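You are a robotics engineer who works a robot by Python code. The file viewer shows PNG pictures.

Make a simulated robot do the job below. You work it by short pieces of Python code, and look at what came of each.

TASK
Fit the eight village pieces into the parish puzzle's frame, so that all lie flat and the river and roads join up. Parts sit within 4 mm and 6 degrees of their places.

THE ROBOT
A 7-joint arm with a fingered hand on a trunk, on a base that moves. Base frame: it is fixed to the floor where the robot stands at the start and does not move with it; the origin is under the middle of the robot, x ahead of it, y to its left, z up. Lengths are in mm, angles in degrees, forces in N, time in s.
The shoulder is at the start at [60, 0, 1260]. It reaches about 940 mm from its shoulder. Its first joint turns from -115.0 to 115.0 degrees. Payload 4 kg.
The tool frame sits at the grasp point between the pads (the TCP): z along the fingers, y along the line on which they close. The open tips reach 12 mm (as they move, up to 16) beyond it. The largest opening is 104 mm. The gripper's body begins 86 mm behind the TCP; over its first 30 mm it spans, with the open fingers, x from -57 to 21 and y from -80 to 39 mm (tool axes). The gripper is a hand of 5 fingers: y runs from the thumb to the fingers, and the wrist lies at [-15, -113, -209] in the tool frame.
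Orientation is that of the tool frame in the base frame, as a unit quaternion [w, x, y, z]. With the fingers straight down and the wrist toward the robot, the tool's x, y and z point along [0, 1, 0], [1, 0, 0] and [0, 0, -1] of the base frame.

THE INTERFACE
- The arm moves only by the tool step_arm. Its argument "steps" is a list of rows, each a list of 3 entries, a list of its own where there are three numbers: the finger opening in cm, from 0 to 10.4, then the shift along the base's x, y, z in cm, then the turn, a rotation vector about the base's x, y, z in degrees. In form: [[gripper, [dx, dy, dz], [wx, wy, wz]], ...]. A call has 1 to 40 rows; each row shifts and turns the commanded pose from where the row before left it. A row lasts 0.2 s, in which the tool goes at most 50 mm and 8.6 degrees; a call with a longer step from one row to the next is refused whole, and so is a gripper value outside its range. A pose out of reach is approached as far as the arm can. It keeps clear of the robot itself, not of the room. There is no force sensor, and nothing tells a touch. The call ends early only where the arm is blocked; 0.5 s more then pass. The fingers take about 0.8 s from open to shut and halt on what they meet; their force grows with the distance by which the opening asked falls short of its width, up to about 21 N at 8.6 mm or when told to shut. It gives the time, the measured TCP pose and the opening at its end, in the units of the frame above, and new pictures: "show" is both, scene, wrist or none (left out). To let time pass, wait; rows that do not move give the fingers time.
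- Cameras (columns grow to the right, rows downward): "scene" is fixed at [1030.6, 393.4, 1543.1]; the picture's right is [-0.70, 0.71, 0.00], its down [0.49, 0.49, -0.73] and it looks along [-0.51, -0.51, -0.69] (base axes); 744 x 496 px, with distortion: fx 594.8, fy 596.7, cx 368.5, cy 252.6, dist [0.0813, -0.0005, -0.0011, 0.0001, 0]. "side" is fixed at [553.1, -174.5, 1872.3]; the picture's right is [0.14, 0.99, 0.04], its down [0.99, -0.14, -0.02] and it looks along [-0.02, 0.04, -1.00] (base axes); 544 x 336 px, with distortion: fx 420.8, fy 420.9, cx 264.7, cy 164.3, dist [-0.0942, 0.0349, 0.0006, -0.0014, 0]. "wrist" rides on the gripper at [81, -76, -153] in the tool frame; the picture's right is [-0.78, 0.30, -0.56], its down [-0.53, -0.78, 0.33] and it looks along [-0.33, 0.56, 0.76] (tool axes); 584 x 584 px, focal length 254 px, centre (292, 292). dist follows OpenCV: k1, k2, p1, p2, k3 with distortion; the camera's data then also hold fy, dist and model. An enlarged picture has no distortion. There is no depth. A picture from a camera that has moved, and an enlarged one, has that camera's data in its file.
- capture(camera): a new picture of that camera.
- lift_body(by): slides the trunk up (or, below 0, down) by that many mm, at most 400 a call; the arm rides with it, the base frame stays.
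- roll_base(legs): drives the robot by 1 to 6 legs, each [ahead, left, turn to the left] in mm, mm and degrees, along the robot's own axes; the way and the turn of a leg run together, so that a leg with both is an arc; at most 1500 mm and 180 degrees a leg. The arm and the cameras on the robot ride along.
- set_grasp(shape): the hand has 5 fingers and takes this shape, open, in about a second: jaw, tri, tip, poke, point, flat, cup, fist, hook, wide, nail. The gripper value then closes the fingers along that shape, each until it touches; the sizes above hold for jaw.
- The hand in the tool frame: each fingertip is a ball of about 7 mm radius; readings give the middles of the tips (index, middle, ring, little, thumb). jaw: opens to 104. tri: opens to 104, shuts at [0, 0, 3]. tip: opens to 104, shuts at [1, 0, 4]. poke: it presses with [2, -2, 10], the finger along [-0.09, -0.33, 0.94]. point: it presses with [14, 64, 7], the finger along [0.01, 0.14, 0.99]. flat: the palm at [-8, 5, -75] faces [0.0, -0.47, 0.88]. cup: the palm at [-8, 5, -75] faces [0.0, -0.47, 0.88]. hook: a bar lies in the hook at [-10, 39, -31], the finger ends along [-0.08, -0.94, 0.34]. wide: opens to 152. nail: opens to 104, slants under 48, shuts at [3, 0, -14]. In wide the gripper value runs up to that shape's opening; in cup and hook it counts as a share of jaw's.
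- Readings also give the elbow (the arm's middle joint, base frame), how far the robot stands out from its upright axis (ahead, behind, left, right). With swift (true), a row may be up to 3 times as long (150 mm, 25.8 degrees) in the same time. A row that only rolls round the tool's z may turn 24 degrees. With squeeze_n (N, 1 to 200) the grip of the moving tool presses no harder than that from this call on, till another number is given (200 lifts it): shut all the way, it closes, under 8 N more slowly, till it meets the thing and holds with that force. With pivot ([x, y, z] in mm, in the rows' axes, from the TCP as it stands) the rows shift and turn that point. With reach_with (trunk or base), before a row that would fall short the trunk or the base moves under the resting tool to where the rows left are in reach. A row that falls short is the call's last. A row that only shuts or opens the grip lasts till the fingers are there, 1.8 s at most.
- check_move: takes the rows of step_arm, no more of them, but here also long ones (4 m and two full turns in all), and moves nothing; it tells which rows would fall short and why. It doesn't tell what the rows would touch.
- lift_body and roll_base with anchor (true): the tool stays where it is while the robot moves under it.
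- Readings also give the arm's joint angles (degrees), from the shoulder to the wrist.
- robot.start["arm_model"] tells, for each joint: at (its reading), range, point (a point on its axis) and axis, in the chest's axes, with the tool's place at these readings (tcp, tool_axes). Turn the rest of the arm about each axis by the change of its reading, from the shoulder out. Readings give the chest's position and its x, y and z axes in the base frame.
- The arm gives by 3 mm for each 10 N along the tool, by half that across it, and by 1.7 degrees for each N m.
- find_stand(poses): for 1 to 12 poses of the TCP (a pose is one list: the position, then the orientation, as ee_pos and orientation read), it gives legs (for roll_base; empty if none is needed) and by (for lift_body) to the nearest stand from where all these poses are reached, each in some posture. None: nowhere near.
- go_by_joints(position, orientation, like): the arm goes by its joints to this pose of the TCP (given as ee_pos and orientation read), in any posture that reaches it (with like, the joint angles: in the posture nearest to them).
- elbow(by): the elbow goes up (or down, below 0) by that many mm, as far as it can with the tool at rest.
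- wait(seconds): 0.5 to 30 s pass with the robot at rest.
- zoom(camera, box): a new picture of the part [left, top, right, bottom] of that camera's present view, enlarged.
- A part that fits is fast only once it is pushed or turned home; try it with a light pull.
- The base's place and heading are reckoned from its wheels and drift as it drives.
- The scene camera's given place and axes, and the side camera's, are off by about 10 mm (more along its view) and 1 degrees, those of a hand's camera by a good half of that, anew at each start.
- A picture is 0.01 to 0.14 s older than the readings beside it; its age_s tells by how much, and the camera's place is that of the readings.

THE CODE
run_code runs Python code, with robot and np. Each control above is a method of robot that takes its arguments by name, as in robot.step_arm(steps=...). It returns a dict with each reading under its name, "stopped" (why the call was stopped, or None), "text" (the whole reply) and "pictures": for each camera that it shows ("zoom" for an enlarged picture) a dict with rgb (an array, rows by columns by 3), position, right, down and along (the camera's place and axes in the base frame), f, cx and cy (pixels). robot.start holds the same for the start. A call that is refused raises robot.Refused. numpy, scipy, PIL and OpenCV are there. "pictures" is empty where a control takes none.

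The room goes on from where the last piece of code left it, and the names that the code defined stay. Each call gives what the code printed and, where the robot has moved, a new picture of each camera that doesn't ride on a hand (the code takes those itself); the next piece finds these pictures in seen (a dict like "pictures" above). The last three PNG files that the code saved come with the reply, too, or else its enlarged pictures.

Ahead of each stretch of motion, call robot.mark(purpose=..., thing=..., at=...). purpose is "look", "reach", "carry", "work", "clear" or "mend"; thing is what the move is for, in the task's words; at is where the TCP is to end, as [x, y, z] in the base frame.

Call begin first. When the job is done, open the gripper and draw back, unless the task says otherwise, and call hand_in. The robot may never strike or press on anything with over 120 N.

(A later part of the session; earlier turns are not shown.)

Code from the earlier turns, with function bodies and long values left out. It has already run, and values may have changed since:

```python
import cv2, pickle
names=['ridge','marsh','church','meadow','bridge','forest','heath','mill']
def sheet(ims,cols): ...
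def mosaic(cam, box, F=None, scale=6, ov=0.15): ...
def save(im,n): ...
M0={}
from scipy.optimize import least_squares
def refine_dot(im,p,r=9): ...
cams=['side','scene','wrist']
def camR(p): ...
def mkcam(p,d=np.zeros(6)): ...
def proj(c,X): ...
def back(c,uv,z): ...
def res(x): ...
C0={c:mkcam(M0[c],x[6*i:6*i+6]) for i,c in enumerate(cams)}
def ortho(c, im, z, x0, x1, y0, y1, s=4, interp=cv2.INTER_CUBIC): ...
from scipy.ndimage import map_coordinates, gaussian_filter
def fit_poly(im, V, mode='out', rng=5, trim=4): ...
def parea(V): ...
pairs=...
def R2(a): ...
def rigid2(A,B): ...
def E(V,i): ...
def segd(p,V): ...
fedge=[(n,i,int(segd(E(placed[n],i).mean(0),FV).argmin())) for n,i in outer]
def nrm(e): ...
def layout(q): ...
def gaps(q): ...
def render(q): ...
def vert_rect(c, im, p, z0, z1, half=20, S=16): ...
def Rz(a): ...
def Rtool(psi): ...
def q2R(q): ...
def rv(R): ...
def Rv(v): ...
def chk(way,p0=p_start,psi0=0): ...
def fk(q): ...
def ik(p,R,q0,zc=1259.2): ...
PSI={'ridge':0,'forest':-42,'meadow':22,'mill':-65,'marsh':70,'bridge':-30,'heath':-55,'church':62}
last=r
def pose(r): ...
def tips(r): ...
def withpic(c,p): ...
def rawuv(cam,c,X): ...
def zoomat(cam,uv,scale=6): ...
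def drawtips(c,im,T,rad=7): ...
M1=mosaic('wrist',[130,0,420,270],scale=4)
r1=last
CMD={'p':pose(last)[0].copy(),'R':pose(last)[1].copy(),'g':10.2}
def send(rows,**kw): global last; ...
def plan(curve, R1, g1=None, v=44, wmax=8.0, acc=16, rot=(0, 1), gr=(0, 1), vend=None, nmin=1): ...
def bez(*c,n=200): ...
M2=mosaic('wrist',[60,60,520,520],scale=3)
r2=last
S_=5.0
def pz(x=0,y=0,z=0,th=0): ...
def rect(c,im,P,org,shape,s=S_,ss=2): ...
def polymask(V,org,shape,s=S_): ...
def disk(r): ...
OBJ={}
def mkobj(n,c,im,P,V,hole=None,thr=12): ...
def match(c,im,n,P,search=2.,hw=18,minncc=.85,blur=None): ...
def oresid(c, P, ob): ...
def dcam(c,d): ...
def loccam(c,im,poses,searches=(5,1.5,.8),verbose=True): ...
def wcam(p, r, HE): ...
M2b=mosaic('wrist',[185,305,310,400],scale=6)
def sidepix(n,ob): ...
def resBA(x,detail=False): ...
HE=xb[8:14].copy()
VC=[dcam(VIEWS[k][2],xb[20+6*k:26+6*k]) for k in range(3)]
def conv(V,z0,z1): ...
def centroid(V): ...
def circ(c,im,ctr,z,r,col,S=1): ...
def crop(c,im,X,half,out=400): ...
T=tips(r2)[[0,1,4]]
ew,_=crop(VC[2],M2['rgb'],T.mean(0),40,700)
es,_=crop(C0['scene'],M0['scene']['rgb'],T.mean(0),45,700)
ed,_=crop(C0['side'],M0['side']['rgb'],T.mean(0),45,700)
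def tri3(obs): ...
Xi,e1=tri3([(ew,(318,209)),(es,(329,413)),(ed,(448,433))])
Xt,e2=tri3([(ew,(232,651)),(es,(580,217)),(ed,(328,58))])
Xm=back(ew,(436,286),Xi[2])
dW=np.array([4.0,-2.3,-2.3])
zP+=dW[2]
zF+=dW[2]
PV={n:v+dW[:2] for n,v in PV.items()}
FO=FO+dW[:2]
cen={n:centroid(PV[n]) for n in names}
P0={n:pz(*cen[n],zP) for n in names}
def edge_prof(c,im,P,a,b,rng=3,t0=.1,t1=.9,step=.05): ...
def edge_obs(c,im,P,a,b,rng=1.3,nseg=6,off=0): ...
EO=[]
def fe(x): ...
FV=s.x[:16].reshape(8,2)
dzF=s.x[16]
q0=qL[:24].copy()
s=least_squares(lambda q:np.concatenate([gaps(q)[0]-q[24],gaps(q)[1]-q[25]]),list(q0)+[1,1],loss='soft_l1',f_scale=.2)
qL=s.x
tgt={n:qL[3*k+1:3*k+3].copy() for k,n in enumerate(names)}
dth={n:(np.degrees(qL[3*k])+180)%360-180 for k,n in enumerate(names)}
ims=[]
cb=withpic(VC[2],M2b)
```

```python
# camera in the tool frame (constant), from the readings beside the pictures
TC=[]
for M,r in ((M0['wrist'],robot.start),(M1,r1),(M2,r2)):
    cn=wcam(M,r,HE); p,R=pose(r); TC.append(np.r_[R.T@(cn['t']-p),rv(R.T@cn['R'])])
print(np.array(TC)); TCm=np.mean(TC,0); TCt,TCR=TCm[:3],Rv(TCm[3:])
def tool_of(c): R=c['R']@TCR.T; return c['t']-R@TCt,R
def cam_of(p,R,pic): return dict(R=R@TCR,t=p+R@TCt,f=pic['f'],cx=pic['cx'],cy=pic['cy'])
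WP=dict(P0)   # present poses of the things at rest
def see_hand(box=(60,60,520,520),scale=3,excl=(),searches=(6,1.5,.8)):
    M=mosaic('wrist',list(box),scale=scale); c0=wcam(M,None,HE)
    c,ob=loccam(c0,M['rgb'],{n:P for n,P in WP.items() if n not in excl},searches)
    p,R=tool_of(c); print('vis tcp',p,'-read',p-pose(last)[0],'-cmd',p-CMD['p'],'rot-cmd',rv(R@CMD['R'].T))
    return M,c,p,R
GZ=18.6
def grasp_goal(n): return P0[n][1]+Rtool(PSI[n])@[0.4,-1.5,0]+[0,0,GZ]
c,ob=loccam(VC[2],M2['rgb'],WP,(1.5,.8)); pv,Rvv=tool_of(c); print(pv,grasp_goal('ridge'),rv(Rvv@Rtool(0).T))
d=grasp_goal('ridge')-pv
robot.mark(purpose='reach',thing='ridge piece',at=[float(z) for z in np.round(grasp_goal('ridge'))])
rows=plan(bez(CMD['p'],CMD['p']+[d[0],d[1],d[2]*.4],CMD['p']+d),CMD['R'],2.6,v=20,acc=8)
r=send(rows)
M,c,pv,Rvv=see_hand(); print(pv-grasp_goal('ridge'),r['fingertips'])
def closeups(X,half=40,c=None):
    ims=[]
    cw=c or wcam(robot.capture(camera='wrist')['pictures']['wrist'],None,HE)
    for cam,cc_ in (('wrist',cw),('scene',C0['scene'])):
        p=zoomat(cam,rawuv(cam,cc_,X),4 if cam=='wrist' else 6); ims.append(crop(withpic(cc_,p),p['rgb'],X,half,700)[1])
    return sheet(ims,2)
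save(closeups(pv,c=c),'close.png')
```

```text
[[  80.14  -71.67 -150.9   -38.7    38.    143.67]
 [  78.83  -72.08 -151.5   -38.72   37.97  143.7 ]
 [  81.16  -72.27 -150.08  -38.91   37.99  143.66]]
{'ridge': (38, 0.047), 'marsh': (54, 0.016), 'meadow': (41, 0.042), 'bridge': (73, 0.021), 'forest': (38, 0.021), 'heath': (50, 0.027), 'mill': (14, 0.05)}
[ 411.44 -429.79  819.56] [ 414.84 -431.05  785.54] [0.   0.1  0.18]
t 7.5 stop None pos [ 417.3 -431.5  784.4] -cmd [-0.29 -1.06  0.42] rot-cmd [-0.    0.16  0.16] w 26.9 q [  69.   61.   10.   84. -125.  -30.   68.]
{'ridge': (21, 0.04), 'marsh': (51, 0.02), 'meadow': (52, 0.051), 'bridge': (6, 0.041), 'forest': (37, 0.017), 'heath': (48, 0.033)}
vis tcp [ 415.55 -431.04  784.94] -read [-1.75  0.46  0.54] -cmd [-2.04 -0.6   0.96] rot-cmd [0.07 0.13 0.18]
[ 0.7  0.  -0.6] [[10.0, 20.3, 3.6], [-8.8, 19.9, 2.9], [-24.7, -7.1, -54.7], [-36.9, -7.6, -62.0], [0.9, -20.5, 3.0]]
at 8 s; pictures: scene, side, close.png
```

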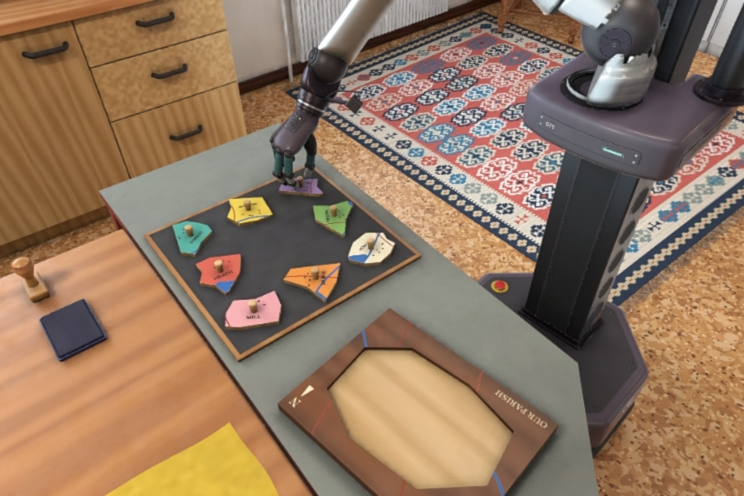

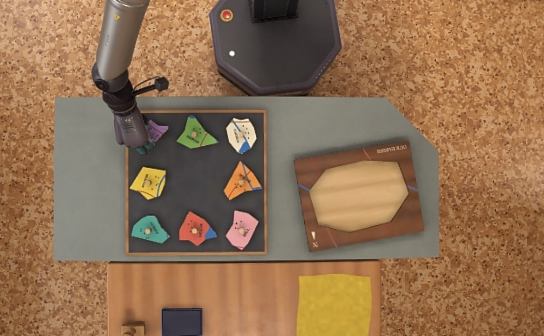

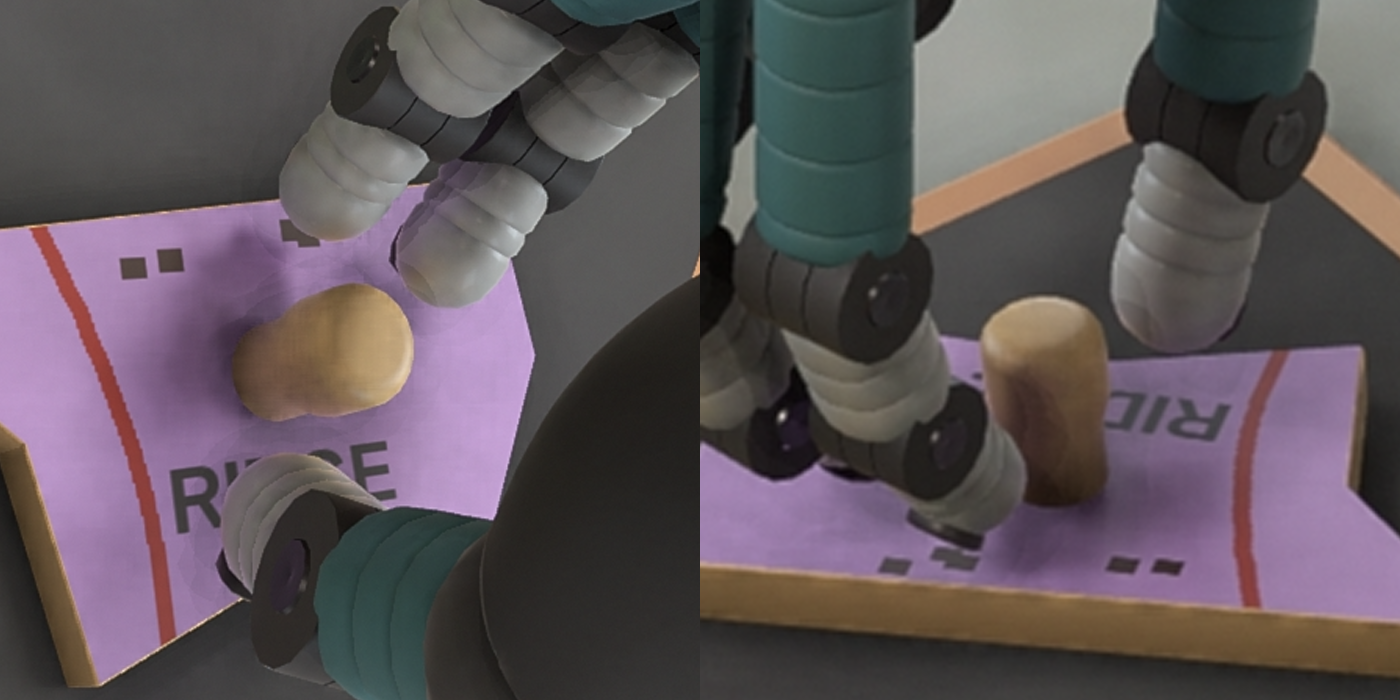

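```python
r=send([[0,[0,0,0],[0,0,0]]],squeeze_n=9); print(r['fingertips'])
def dpose(P,d): return (Rv(d[3:])@P[0],P[1]+d[:3])
def outline_obs(c,im,n,P,rng=1.5):
    # print-colour to outside transition along the outline
    V=OBJ[n]['V']; out=[]; o=np.arange(-rng-1.2,rng+1.2+1e-6,.05)
    for k in range(len(V)):
        a,b=E(V,k); l=np.linalg.norm(b-a); nn=nrm(np.array([a,b])); tt=(b-a)/l
        for t in np.arange(2.5,l-2.4,3.):
            p=a+t*tt; X=p+np.linspace(-1,1,7)[:,None,None]*tt+o[None,:,None]*nn
            uv=proj(c,np.concatenate([X,np.zeros(X.shape[:2]+(1,))],-1)@P[0].T+P[1])-.5
            if uv.min()<4 or uv[...,0].max()>im.shape[1]-4 or uv[...,1].max()>im.shape[0]-4: continue
            m=cv2.remap(im,uv[...,0].astype(np.float32),uv[...,1].astype(np.float32),cv2.INTER_LINEAR).astype(float).mean(0)
            ij=((p-2*nn-OBJ[n]['org'])*S_).astype(int); ref=OBJ[n]['T'][ij[0],ij[1]]; ins=m[:10].mean(0)
            if np.linalg.norm(ins/ins.sum()-ref/ref.sum())>.035 or ins.sum()<.45*ref.sum() or m[:14].std(0).max()>6: continue
            dev=np.linalg.norm(m-ins,axis=1); i=np.argmax(dev>28)
            if dev[i]<=28 or i<16 or i>len(o)-10: continue
            lev=dev[i:i+10].max()/2; j=np.argmax(dev>lev); oo=o[j-1]+.05*(lev-dev[j-1])/(dev[j]-dev[j-1])
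            out.append((*(p-.2*nn),*nn,*proj(c,np.r_[p+oo*nn,0]@P[0].T+P[1]),.5,1))
    return out
def locobj(views,n,P,searches=(4,1.5,.8),flat=False,outl=True,prior=(5,5,3,4,4,8),verbose=True):
    Pi=P
    for sr in searches:
        obs=[(c,np.array(match(c,im,n,P,sr)+(outline_obs(c,im,n,P,min(sr,1.2)) if outl and sr<2 else []))) for c,im in views]; obs=[(c,o) for c,o in obs if len(o)]
        if not obs: print('no matches',n); return P,None
        pr=np.array([5,5,.001,.001,.001,8]) if flat else np.array(prior,float)
        def f(d):
            Q=dpose(P,d); return np.concatenate([oresid(c,Q,o)*o[:,6]/.07 for c,o in obs]+[np.r_[Q[1]-Pi[1],rv(Q[0]@Pi[0].T)]/pr])
        if flat:
            g=lambda e:f(np.array([e[0],e[1],0,0,0,e[2]])); s=least_squares(g,np.zeros(3),loss='soft_l1'); s=least_squares(g,s.x,loss='cauchy',f_scale=1.5); dd=np.array([s.x[0],s.x[1],0,0,0,s.x[2]])
        else:
            s=least_squares(f,np.zeros(6),loss='soft_l1'); s=least_squares(f,s.x,loss='cauchy',f_scale=1.5); dd=s.x
        P=dpose(P,dd)
    sd=np.sqrt(np.diag(np.linalg.pinv(s.jac.T@s.jac)))
    if verbose: print(' ',n,[(len(o),round(float(np.median(np.abs(oresid(c,P,o)))),3)) for c,o in obs],'sd',sd)
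    return P,obs
def near_views(X,c,half=62):
    uv=rawuv('wrist',c,X); h=half*254/np.linalg.norm(X-c['t'])
    Mw=mosaic('wrist',[uv[0]-h,uv[1]-h,uv[0]+h,uv[1]+h],scale=5)
    ps=zoomat('scene',rawuv('scene',C0['scene'],X),6)
    return [(withpic(c,Mw),Mw['rgb']),(withpic(C0['scene'],ps),ps['rgb'])]
M,c,pv,Rvv=see_hand(excl=['ridge'])
vs=near_views(P0['ridge'][1],c)
for v in (vs,vs[:1],vs[1:]):
    P,obs=locobj(v,'ridge',P0['ridge']); print(P[1]-P0['ridge'][1],rv(P[0]))
P,obs=locobj(vs,'ridge',P0['ridge'])
def overlay(views,items,X,half=60,out=800):
    ims=[]
    for c,im in views:
        e,o=crop(c,im,X,half,out)
        for V,P,col in items:
            uv=proj(e,np.c_[V,np.zeros(len(V))]@P[0].T+P[1]); cv2.polylines(o,[np.round((uv-.5)*16).astype(np.int32)],True,col,1,cv2.LINE_AA,4)
        ims.append(o)
    return sheet(ims,len(ims))
save(overlay(vs,[(OBJ['ridge']['V'],P,(0,255,255))],P[1]),'close.png')
```

```text
t 9.0 stop None pos [ 417.2 -431.2  784.2] -cmd [-0.39 -0.76  0.22] rot-cmd [-0.    0.16  0.16] w 6.5 q [  69.   61.   10.   84. -125.  -30.   67.]
[[9.3, 7.8, 4.7], [-9.0, 9.9, 3.3], [-25.3, -8.0, -56.8], [-37.2, -8.2, -62.8], [0.0, -12.9, 3.2]]
{'marsh': (50, 0.029), 'meadow': (71, 0.033), 'bridge': (6, 0.036), 'forest': (39, 0.03), 'heath': (48, 0.032)}
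vis tcp [ 415.53 -430.72  784.58] -read [-1.67  0.48  0.38] -cmd [-2.06 -0.28  0.6 ] rot-cmd [0.03 0.11 0.16]
  ridge [(67, 0.073), (88, 0.072)] sd [0.02 0.03 0.03 0.06 0.07 0.05]
[-1.04 -0.76  0.21] [-0.05 -0.18  0.82]
  ridge [(67, 0.042)] sd [0.08 0.08 0.18 0.16 0.19 0.09]
[-1.33 -0.48  0.73] [0.07 0.55 0.72]
  ridge [(88, 0.044)] sd [0.46 0.6  0.56 0.07 0.07 0.07]
[-2.47 -2.65 -1.54] [-0.17 -0.18  0.83]
  ridge [(67, 0.073), (88, 0.072)] sd [0.02 0.03 0.03 0.06 0.07 0.05]
at 9 s; pictures: scene, side, close.png
```

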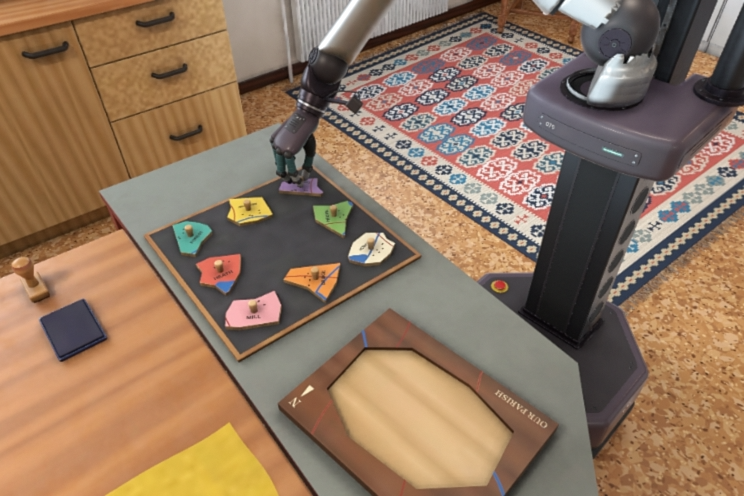

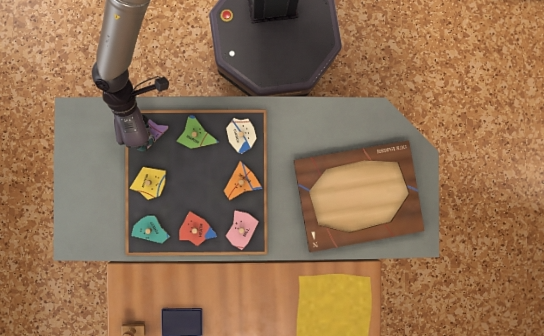

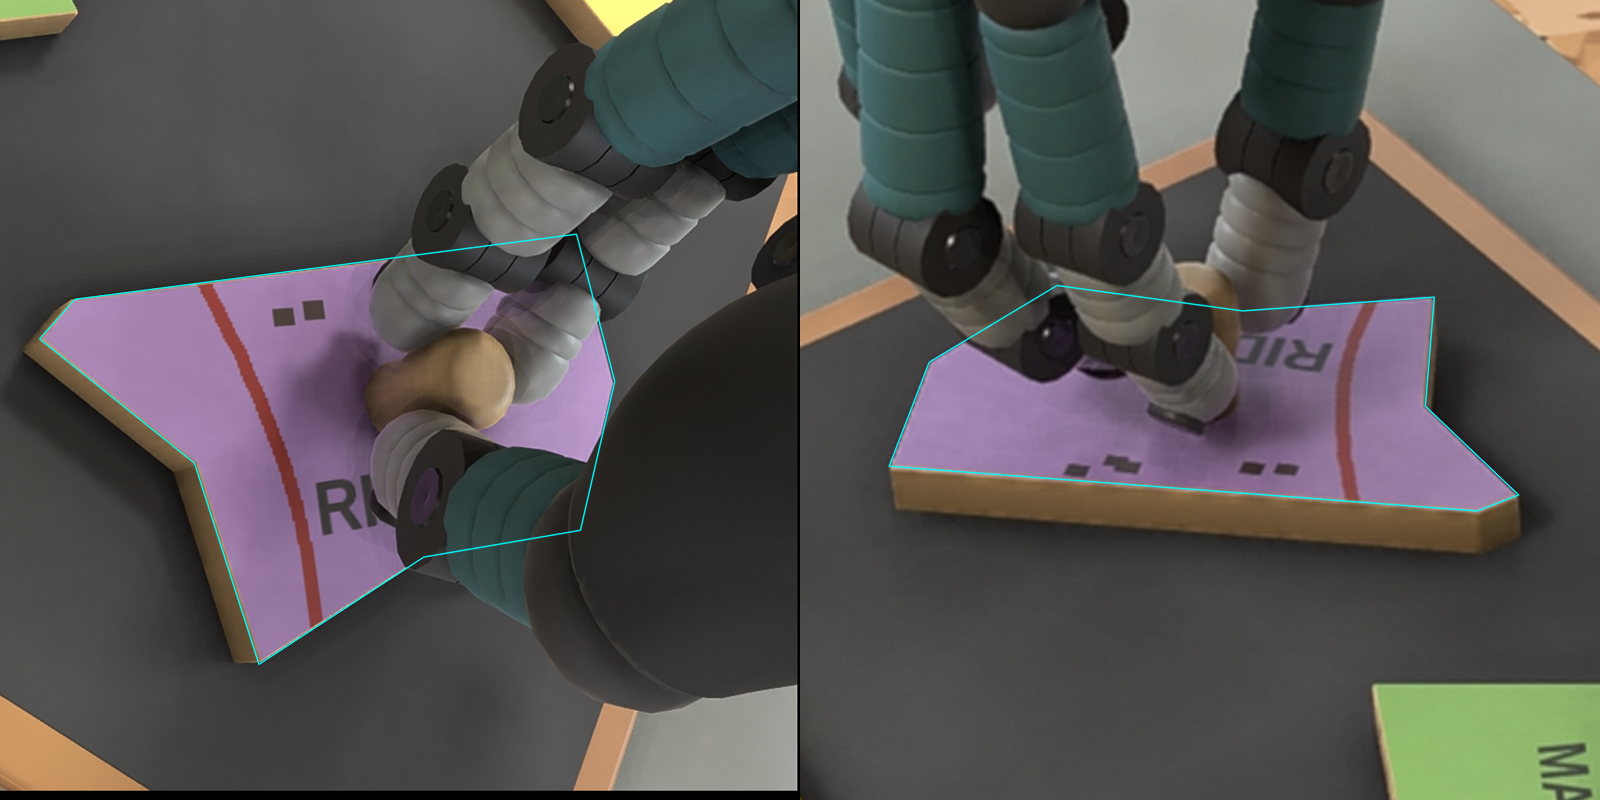

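```python
from scipy.optimize import minimize
PLACED={}  # name -> (th_rad,x,y) measured in the frame
def qof(P): return np.array([np.arctan2(P[0][1,0],P[0][0,0]),P[1][0],P[1][1]])
def Pof(q,z=None): return pz(q[1],q[2],zF if z is None else z,np.degrees(q[0]))
GN=[(a,b) for a,i,b,j in pairs for _ in (0,1)]; GF=[n for n,i,k in fedge for _ in (0,1)]
def qall(over={}):
    q=qL[:24].copy()
    for k,n in enumerate(names):
        if n in PLACED: q[3*k:3*k+3]=PLACED[n]
        if n in over: q[3*k:3*k+3]=over[n]
    return q
def best_layout(bonus=.55,verbose=True):
    free=[k for k,n in enumerate(names) if n not in PLACED]; idx=np.array([3*k+j for k in free for j in range(3)]); q=qall(); scl=np.tile([.02,1,1],len(free))
    m1=np.array([a not in PLACED or b not in PLACED for a,b in GN]); m2=np.array([a not in PLACED for a in GF])
    def f(d):
        qq=q.copy(); qq[idx]+=d*scl; g,h=gaps(qq); return np.exp(-np.r_[g[m1]-1,h[m2]+bonus-1]/.6)
    s=least_squares(f,np.zeros(len(idx))); q[idx]+=s.x*scl; g,h=gaps(q)
    if verbose: print('layout min gap',g[m1].min().round(2),'frame',h[m2].min().round(2) if m2.any() else None)
    return {n:q[3*k:3*k+3].copy() for k,n in enumerate(names)}
def clear_of(n,qn):
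    g,h=gaps(qall({n:qn})); out={}
    for (a,b),v in zip(GN,g):
        if n in (a,b):
            o=b if a==n else a
            if o in PLACED: out.setdefault(o,[]).append(v)
    for a,v in zip(GF,h):
        if a==n: out.setdefault('frame',[]).append(v)
    return {k:np.array(v) for k,v in out.items()}
def entry_of(n,qt,lam=.12):
    f=lambda d:np.r_[np.exp(-(np.concatenate(list(clear_of(n,qt+d*[.02,1,1]).values()))-1)/.6),lam*d*[3,1,1]]
    return qt+least_squares(f,np.zeros(3)).x*[.02,1,1]
def arc(p0,p1,h0=75,h1=60):
    p0=np.array(p0,float); p1=np.array(p1,float); zt=max(p0[2]+h0,p1[2]+h1)
    return bez(p0,[*p0[:2],(p0[2]+zt)/2+8],[*p0[:2],zt+10],[*p1[:2],zt+10],[*p1[:2],(p1[2]+zt)/2+8],p1,n=400)
def path_clear(rows,n,G,off):
    # least distance of the carried plate from the other knobs while it is below their tops
    p=CMD['p']+off; R=CMD['R'].copy(); worst=99
    for g,d,w_ in rows:
        for _ in range(5):
            p=p+np.array(d)*2; R=Rv(np.array(w_)/5)@R; Pp=(R@G[0],p+R@G[1]); V=(np.c_[OBJ[n]['V'],np.zeros(len(OBJ[n]['V']))]@Pp[0].T+Pp[1])
            for m in names:
                if m!=n:
                    k=WP[m][1]; dh=-cv2.pointPolygonTest(V[:,:2].astype(np.float32),(float(k[0]),float(k[1])),True)-7
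                    worst=min(worst,max(dh,V[:,2].min()-8-(k[2]+22)))
    return worst
def inhand(P,pv,Rvv): return (Rvv.T@P[0],Rvv.T@(P[1]-pv))
def tool_for(Pt,G): R=Pt[0]@G[0].T; return Pt[1]-R@G[1],R
def carry(n,P,pv,Rvv,off=np.zeros(3),hov=5.):
    global G,QT,QE
    G=inhand(P,pv,Rvv); QT=best_layout()[n]; QE=entry_of(n,QT); print('target',np.degrees(QT[0]),QT[1:],clear_of(n,QT),'\nentry',np.degrees(QE[0]),QE[1:],clear_of(n,QE))
    p,R=tool_for(Pof(QE,zF+8+hov),G); Roff=Rvv@CMD['R'].T
    rows=plan(arc(CMD['p'],p-off),Roff.T@R,rot=(.07,.9),vend=10)
    pc=path_clear(rows,n,G,pv-CMD['p']); t=robot.check_move(steps=rows)['text'].split('\n')[0]; print(len(rows),'rows, clearance',pc,t)
    assert pc>8 and t.startswith('every')
    robot.mark(purpose='carry',thing=n+' piece',at=[float(z) for z in np.round(tool_for(Pof(QT),G)[0])])
    return send(rows)
r=carry('ridge',P,pv,Rvv,off=np.array([-1.5,0,.5]))
M=mosaic('wrist',[0,0,584,584],scale=3); save(M['rgb'],'w.png')
```

```text
layout min gap 0.89 frame 0.19
target -30.488139916389034 [719.54 127.42] {'frame': array([0.57, 0.79, 0.47, 0.4 ])} 
entry -30.453739052643837 [717.51 126.59] {'frame': array([2.57, 2.78, 2.6 , 2.48])}
19 rows, clearance 17.5672140643926 every row is in reach
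t 14.1 stop None pos [719.4 127.2 800.6] -cmd [-0.62 -0.5  -0.31] rot-cmd [-0.2   0.16 -0.16] w 5.4 q [   8.   78.   50.   66. -102.   59.   99.]
at 14 s; pictures: scene, side, w.png
```

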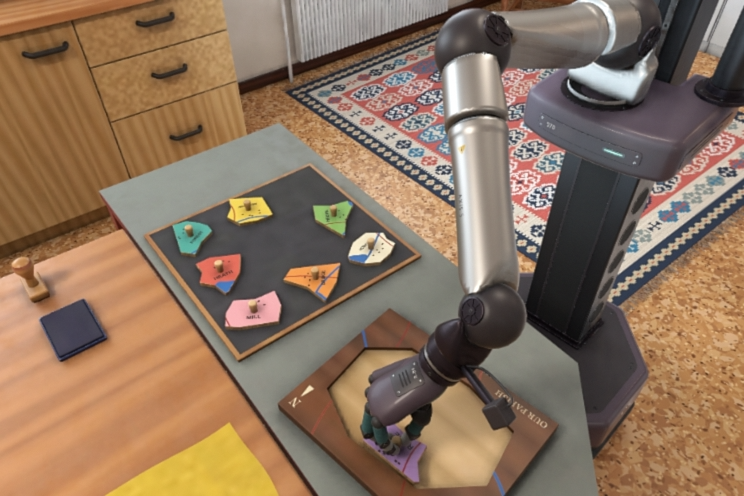

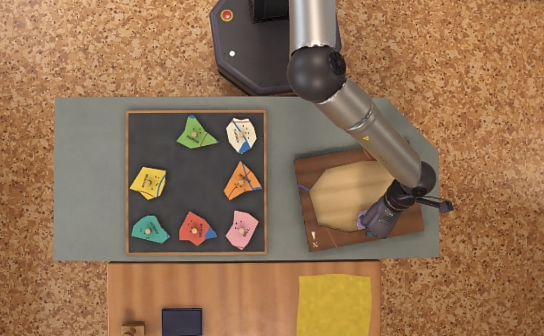

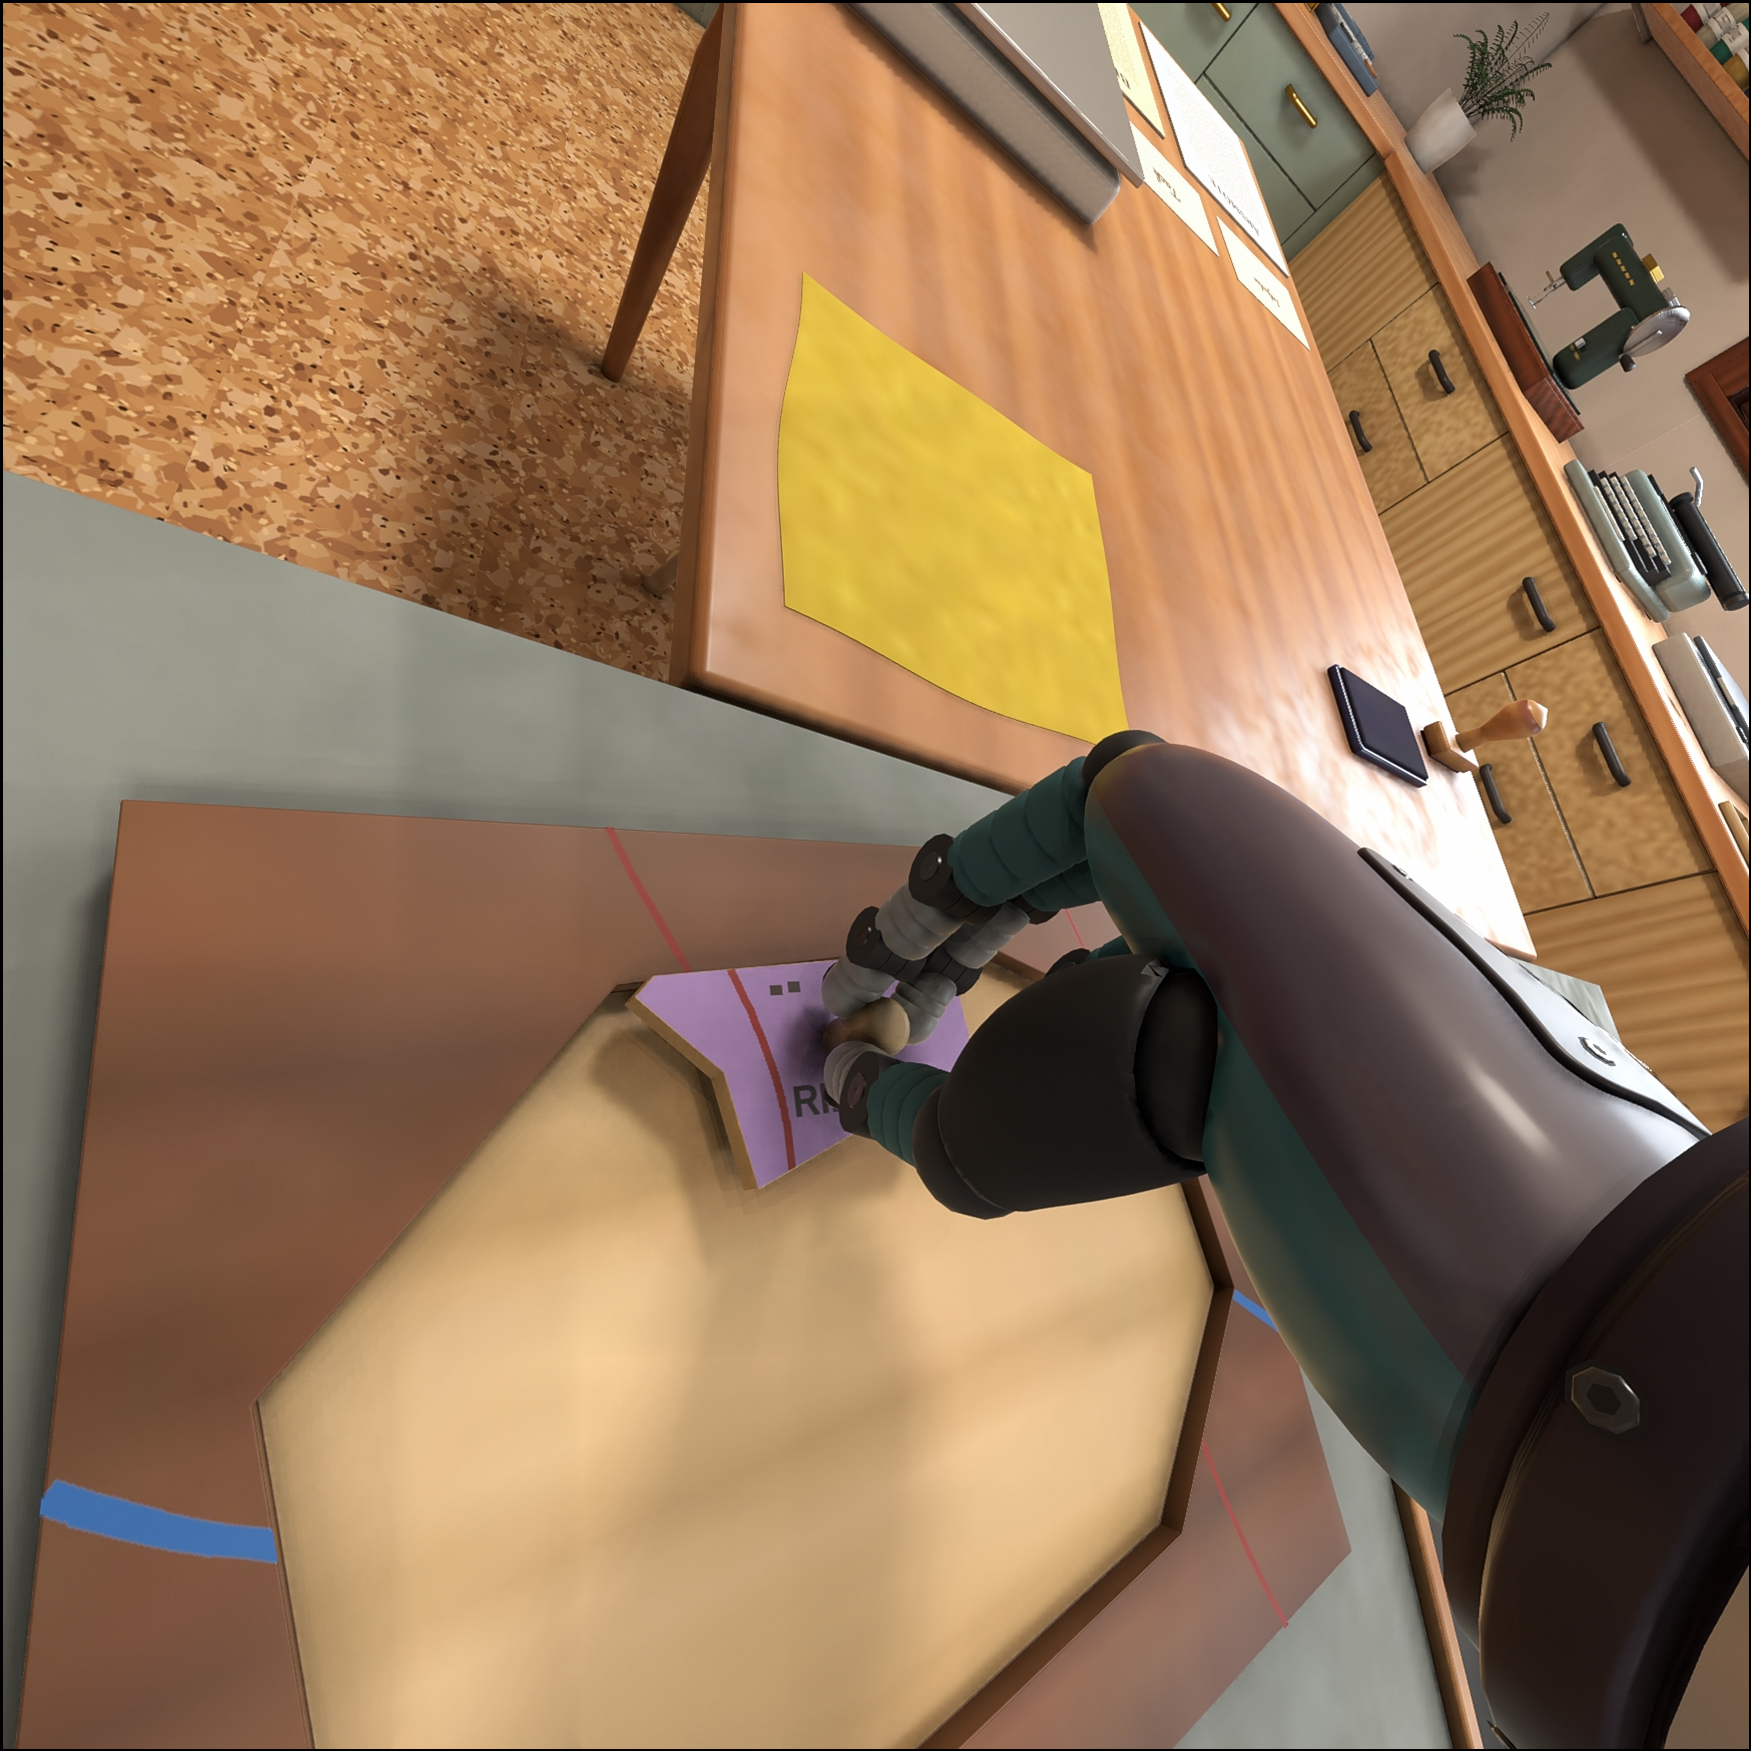

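```python
PFe=pz(0,0,zF+dzF)
if parea(FO)>0: FO=FO[::-1]
EO=[]
for k in range(4):
    for cam in cams:
        for uv in edge_obs(C0[cam],M0[cam]['rgb'],PFe,*E(FO,k),rng=1.8): EO.append((k,C0[cam],uv,.5 if cam=='side' else 1))
s=least_squares(lambda x:np.array([w_*(back(c,uv,zF+dzF)[:2]-x.reshape(4,2)[k])@nrm(E(x.reshape(4,2),k)) for k,c,uv,w_ in EO]),FO.ravel(),loss='soft_l1',f_scale=.08)
print(np.median(np.abs(s.fun)),s.x.reshape(4,2)-FO); FO=s.x.reshape(4,2); print(np.linalg.norm(np.roll(FO,-1,0)-FO,axis=1),np.linalg.norm(FO[0]-FO[2]),np.linalg.norm(FO[1]-FO[3]))
def frame_edges(c,im,P,rng,inner=True):
    out=[]; o=np.arange(-rng-1.5,rng+1.5+1e-6,.05); Pe=(P[0],P[1]+[0,0,dzF])
    for V,sg in ((FV,1),(FO,-1))[0 if inner else 1:]:
        for k in range(len(V)):
            a,b=E(V,k); l=np.linalg.norm(b-a); nn=sg*nrm(np.array([a,b])); tt=(b-a)/l   # nn points onto the frame's top
            for t in np.arange(4,l-3.9,6. if sg>0 else 10.):
                p=a+t*tt; X=p+np.linspace(-2,2,9)[:,None,None]*tt+o[None,:,None]*nn
                X3=np.concatenate([X,np.zeros(X.shape[:2]+(1,))],-1)@Pe[0].T+Pe[1]
                if ((X3[0,0]-c['t'])@c['R'])[2]<30: continue
                uv=proj(c,X3)-.5
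                if uv.min()<5 or uv[...,0].max()>im.shape[1]-5 or uv[...,1].max()>im.shape[0]-5: continue
                m=cv2.remap(im,uv[...,0].astype(np.float32),uv[...,1].astype(np.float32),cv2.INTER_LINEAR).astype(float).mean(0)
                top=m[-12:].mean(0); ch=top/top.sum()
                if not(.42<ch[0]<.56 and .26<ch[1]<.335 and 140<top.sum()<430) or m[-12:].std(0).max()>4: continue
                g=np.linalg.norm(np.gradient(gaussian_filter(m,(2,0)),axis=0),axis=1); g[np.abs(o)>rng]=0
                if g.max()<1.2: continue
                pk=[i for i in range(1,len(o)-1) if g[i]>=g[i-1] and g[i]>g[i+1] and g[i]>max(1.2,.4*g.max()) and abs(o[i])<rng-.06]
                if not pk: continue
                i=pk[-1] if rng>2 else min(pk,key=lambda i:abs(o[i]))
                sel=(g>.6*g[i])&(np.abs(o-o[i])<.3); oo=(o[sel]*g[sel]).sum()/g[sel].sum()
                out.append((*p,*nn,*proj(c,np.r_[p+oo*nn,0]@Pe[0].T+Pe[1]),.6,1))
    return out
def loccam2(c,im,poses,searches=(5,2.5,1.2,.7),verbose=True,inner=True):
    ci=c
    for sr in searches:
        ob={n:(P,np.array(match(c,im,n,P,sr,minncc=.88)+(outline_obs(c,im,n,P,sr) if n in PLACED and sr<1 else []))) for n,P in poses.items()}
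        Pf=poses['frame']; ob['edges']=((Pf[0],Pf[1]+[0,0,dzF]),np.array(frame_edges(c,im,Pf,sr,inner)))
        ob={n:v for n,v in ob.items() if len(v[1])}
        def f(d):
            e=dcam(c,d); return np.concatenate([oresid(e,P,o)*o[:,6]/.1*(1 if n in PLACED or n in('frame','edges') else .4) for n,(P,o) in ob.items()]+[np.r_[(e['t']-ci['t'])/3,rv(e['R']@ci['R'].T)/.3]])
        s=least_squares(f,np.zeros(6),loss='soft_l1'); s=least_squares(f,s.x,loss='cauchy',f_scale=1.5); c=dcam(c,s.x)
    if verbose: print({n:(len(o),round(float(np.median(np.abs(oresid(c,P,o)))),3)) for n,(P,o) in ob.items()},'sd',np.sqrt(np.diag(np.linalg.inv(s.jac.T@s.jac))))
    return c,ob
def measure(n,M=None,show=True):
    global pv,Rvv,P,G,vs,cW,MW
    MW=M or mosaic('wrist',[0,130,584,584],scale=3.5)
    cW,ob=loccam2(wcam(MW,None,HE),MW['rgb'],{k:v for k,v in WP.items() if k!=n})
    pv,Rvv=tool_of(cW); print('vis tcp',pv,'-read',pv-pose(last)[0],'-cmd',pv-CMD['p'],'rot-cmd',rv(Rvv@CMD['R'].T))
    Pp=(Rvv@G[0],pv+Rvv@G[1]); vs=near_views(Pp[1],cW)
    P1,_=locobj(vs[:1],n,Pp); P,obs=locobj(vs,n,P1)
    print('  wrist-only minus both',P1[1]-P[1],rv(P1[0]@P[0].T)); print('  slip in hand',P[1]-Pp[1],rv(P[0]@Pp[0].T))
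    G=inhand(P,pv,Rvv); report(n,P)
    if show: save(overlay(vs,[(OBJ[n]['V'],P,(0,255,255)),(FV,(WP['frame'][0],WP['frame'][1]+[0,0,dzF]),(255,255,0))],P[1],66,900),'close.png')
def infr(P): F=WP['frame']; return (F[0].T@P[0],F[0].T@(P[1]-F[1])+[0,0,zF])
def report(n,P):
    Q=infr(P); V=np.c_[OBJ[n]['V'],np.zeros(len(OBJ[n]['V']))]@Q[0].T+Q[1]; Qb=(Q[0],Q[1]-8*Q[0][:,2])
    print('  height over seat',(V[:,2]-zF).round(2),'tilt',rv(Q[0]@Pof(qof(Q))[0].T)[:2]); d=qof(Q)-QT
    print('  off target: xy',d[1:],'deg',round((np.degrees(d[0])+180)%360-180,2),'gaps',clear_of(n,qof(Qb)))
measure('ridge')
```

```text
0.06122434379000528 [[-0.74  0.74]
 [-0.25  0.15]
 [ 0.23 -0.01]
 [ 0.5   0.  ]]
[318.67 248.73 318.81 249.03] 404.5344308965279 404.2594841171192
{'frame': (33, 0.018), 'edges': (81, 0.055)} sd [0.09 0.09 0.07 0.02 0.02 0.01]
vis tcp [718.82 125.6  800.58] -read [-0.58 -1.6  -0.02] -cmd [-1.19 -2.1  -0.33] rot-cmd [-0.2   0.25  0.03]
  ridge [(62, 0.043)] sd [0.04 0.11 0.18 0.12 0.25 0.1 ]
  ridge [(62, 0.059), (78, 0.066)] sd [0.02 0.03 0.06 0.12 0.12 0.05]
  wrist-only minus both [0.02 0.09 0.08] [0.16 0.14 0.05]
  slip in hand [ 0.18 -1.09 -0.01] [-0.46  1.66 -2.08]
  height over seat [12.85 11.94 11.13 11.04 11.87 12.71 13.26 12.89] tilt [-0.66  1.82]
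  off target: xy [-1.58 -4.09] deg -2.19 gaps {'frame': array([3.89, 4.38, 0.96, 4.29])}
at 14 s; pictures: close.png
```

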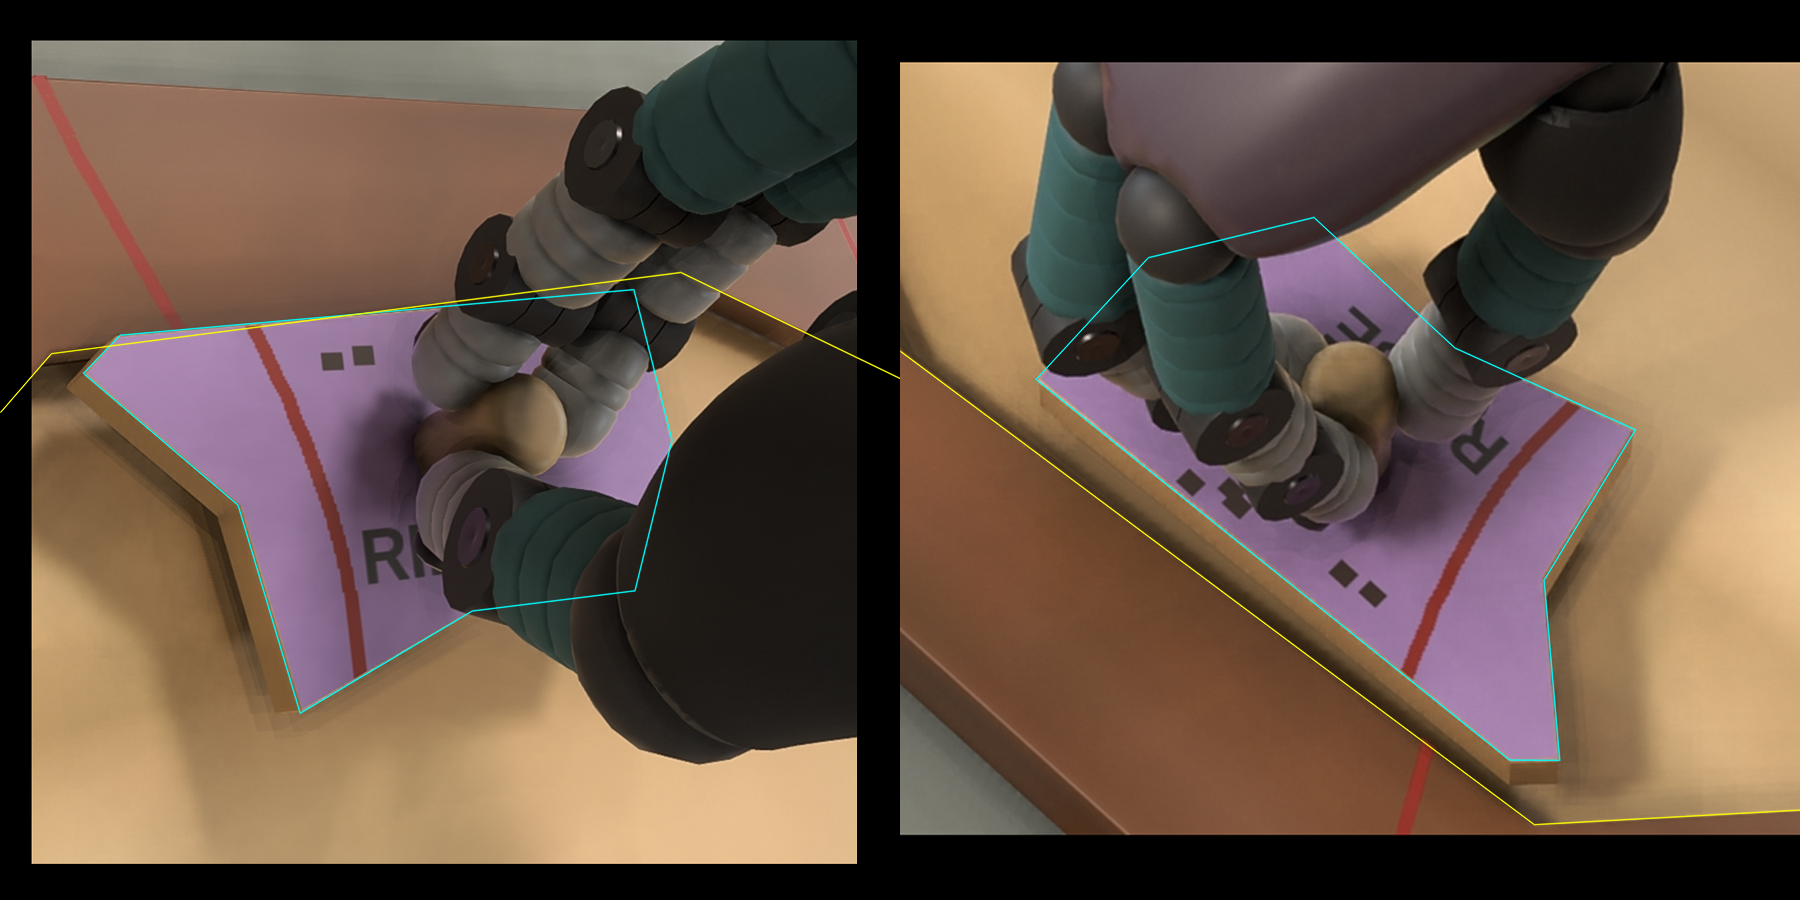

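```python
def toworld(Q): F=WP['frame']; return (F[0]@Q[0],F[0]@(Q[1]-[0,0,zF])+F[1])
def moveto(n,q,h,lat_first=True,nmin=4,extra=np.zeros(3)):
    # bring the held piece to layout pose q at height h over its seat, by the difference from what was measured
    p,R=tool_for(toworld(Pof(q,zF+h)),G); d=p-pv+extra; dR=R@Rvv.T; print('shift',d,'turn',rv(dR))
    c0=CMD['p']
    cur=bez(c0,c0+[d[0],d[1],d[2]*.05],c0+[d[0],d[1],d[2]*.3],c0+d) if lat_first else bez(c0,c0+d)
    return send(plan(cur,dR@CMD['R'],v=10,acc=3,wmax=3,rot=(0,.55) if lat_first else (0,1),nmin=nmin))
r=moveto('ridge',QE*.6+QT*.4,4.); print(r['fingertips'])
measure('ridge')
```

```text
shift [-0.27  3.41 -8.13] turn [ 0.69 -1.81  2.2 ]
t 15.4 stop None pos [718.7 130.8 793.1] -cmd [-1.05 -0.31  0.32] rot-cmd [ 0.   -0.3  -0.26] w 5.3 q [   8.   78.   50.   68. -106.   57.  102.]
[[7.7, 7.1, 4.2], [-9.0, 9.9, 3.3], [-24.3, -3.7, -65.7], [-36.8, -5.2, -70.8], [0.6, -11.5, 2.9]]
{'frame': (26, 0.021), 'edges': (72, 0.07)} sd [0.09 0.1  0.08 0.03 0.02 0.01]
vis tcp [718.41 128.92 793.64] -read [-0.29 -1.88  0.54] -cmd [-1.34 -2.19  0.86] rot-cmd [-0.1  -0.13 -0.07]
  ridge [(65, 0.049)] sd [0.06 0.12 0.2  0.13 0.27 0.12]
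  ridge [(65, 0.08), (84, 0.064)] sd [0.02 0.02 0.05 0.09 0.11 0.04]
  wrist-only minus both [-0.08  0.28  0.45] [0.32 0.12 0.06]
  slip in hand [-0.2  -0.13 -0.12] [ 0.26  0.33 -0.61]
  height over seat [5.21 5.27 5.41 5.38 4.83 4.79 4.85 5.04] tilt [ 0.36 -0.04]
  off target: xy [-1.45 -0.69] deg -0.68 gaps {'frame': array([1.69, 1.99, 1.42, 2.41])}
at 15 s; pictures: scene, side, close.png
```

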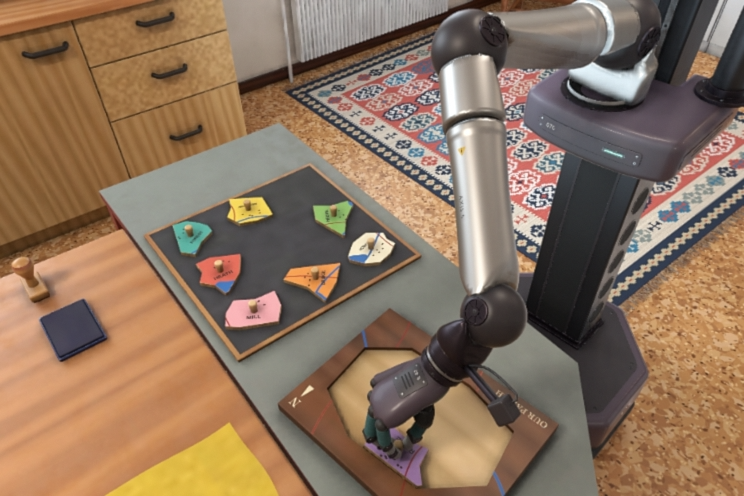

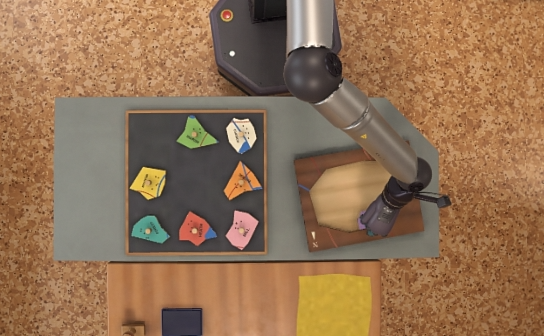

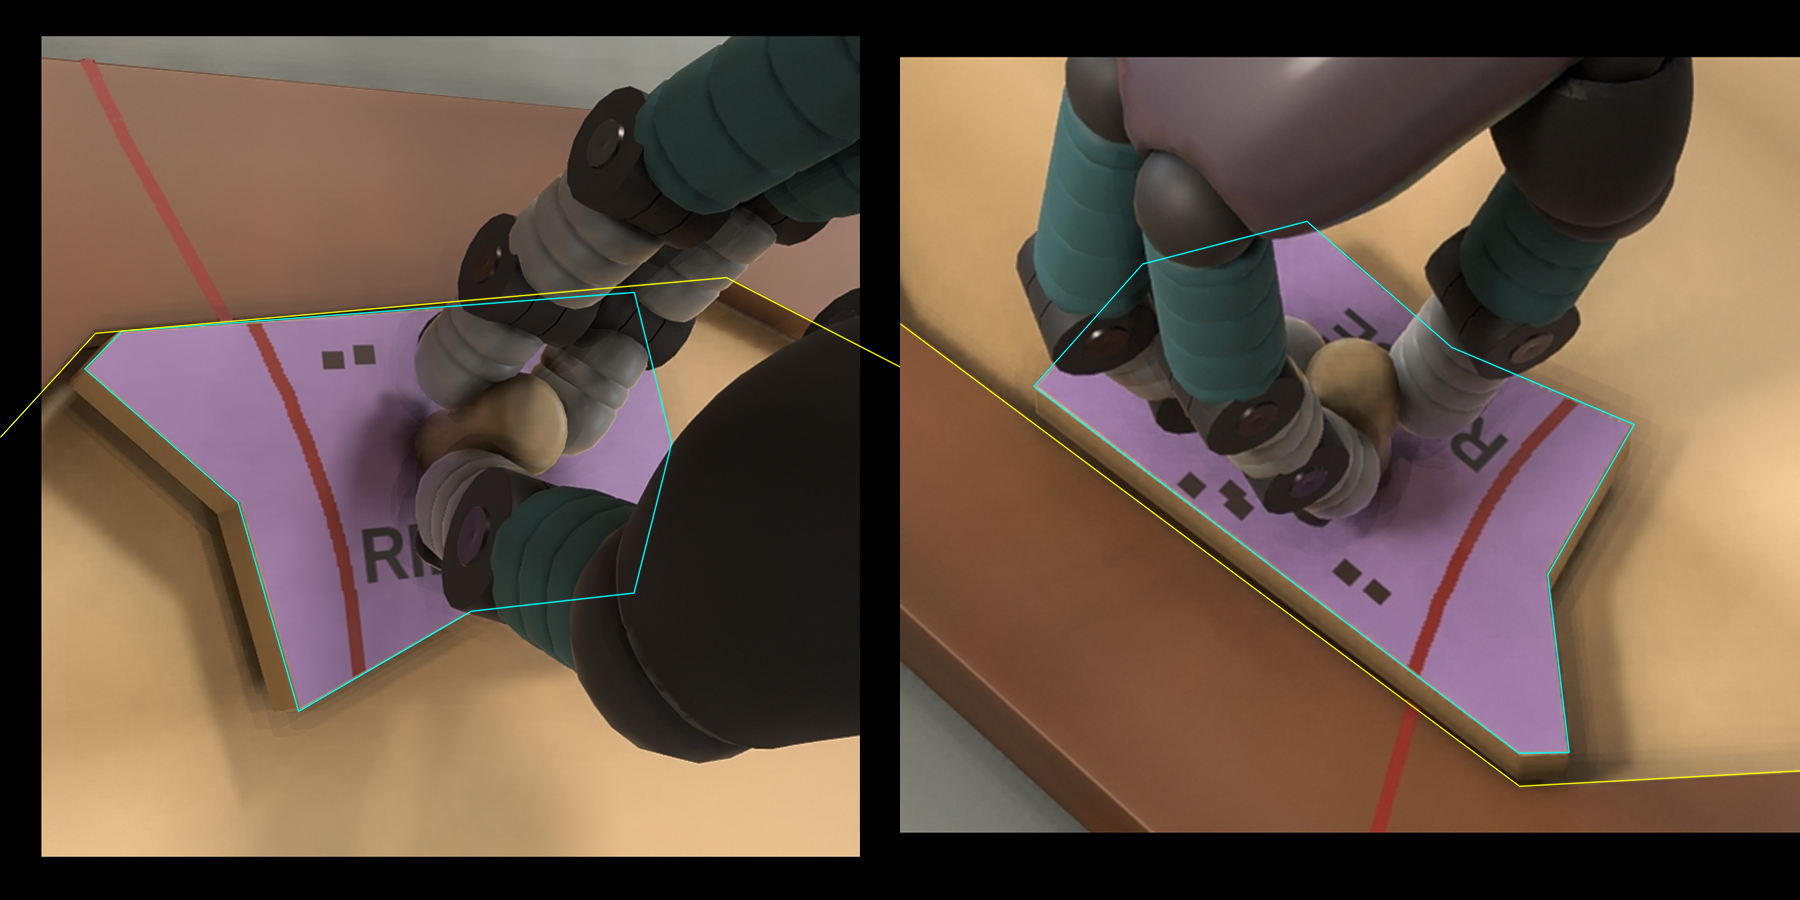

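```python
r=moveto('ridge',QT+[np.radians(.4),0,0],-.8,nmin=3)
measure('ridge')
```

```text
shift [ 1.42  0.8  -5.88] turn [-0.36  0.04  1.08]
t 16.1 stop None pos [719.6 130.5 786.9] -cmd [-1.57 -1.41 -0.01] rot-cmd [-0.2   0.13 -0.27] w 5.3 q [   8.   79.   49.   68. -106.   56.  101.]
{'frame': (26, 0.016), 'edges': (62, 0.062)} sd [0.18 0.13 0.09 0.04 0.05 0.01]
vis tcp [719.04 130.06 788.28] -read [-0.56 -0.44  1.38] -cmd [-2.13 -1.85  1.37] rot-cmd [-0.17  0.18 -0.13]
  ridge [(65, 0.044)] sd [0.06 0.12 0.2  0.13 0.27 0.12]
  ridge [(65, 0.07), (83, 0.096)] sd [0.02 0.02 0.05 0.08 0.11 0.04]
  wrist-only minus both [-0.11  0.29  0.47] [ 0.35 -0.04  0.07]
  slip in hand [-0.11 -0.05  0.11] [-0.06 -0.18 -0.17]
  height over seat [-0.15 -0.22 -0.31 -0.31 -0.14 -0.07 -0.04 -0.11] tilt [-0.13  0.14]
  off target: xy [-1.    0.27] deg 0.17 gaps {'frame': array([1.15, 1.35, 1.6 , 1.27])}
at 16 s; pictures: scene, side, close.png
```

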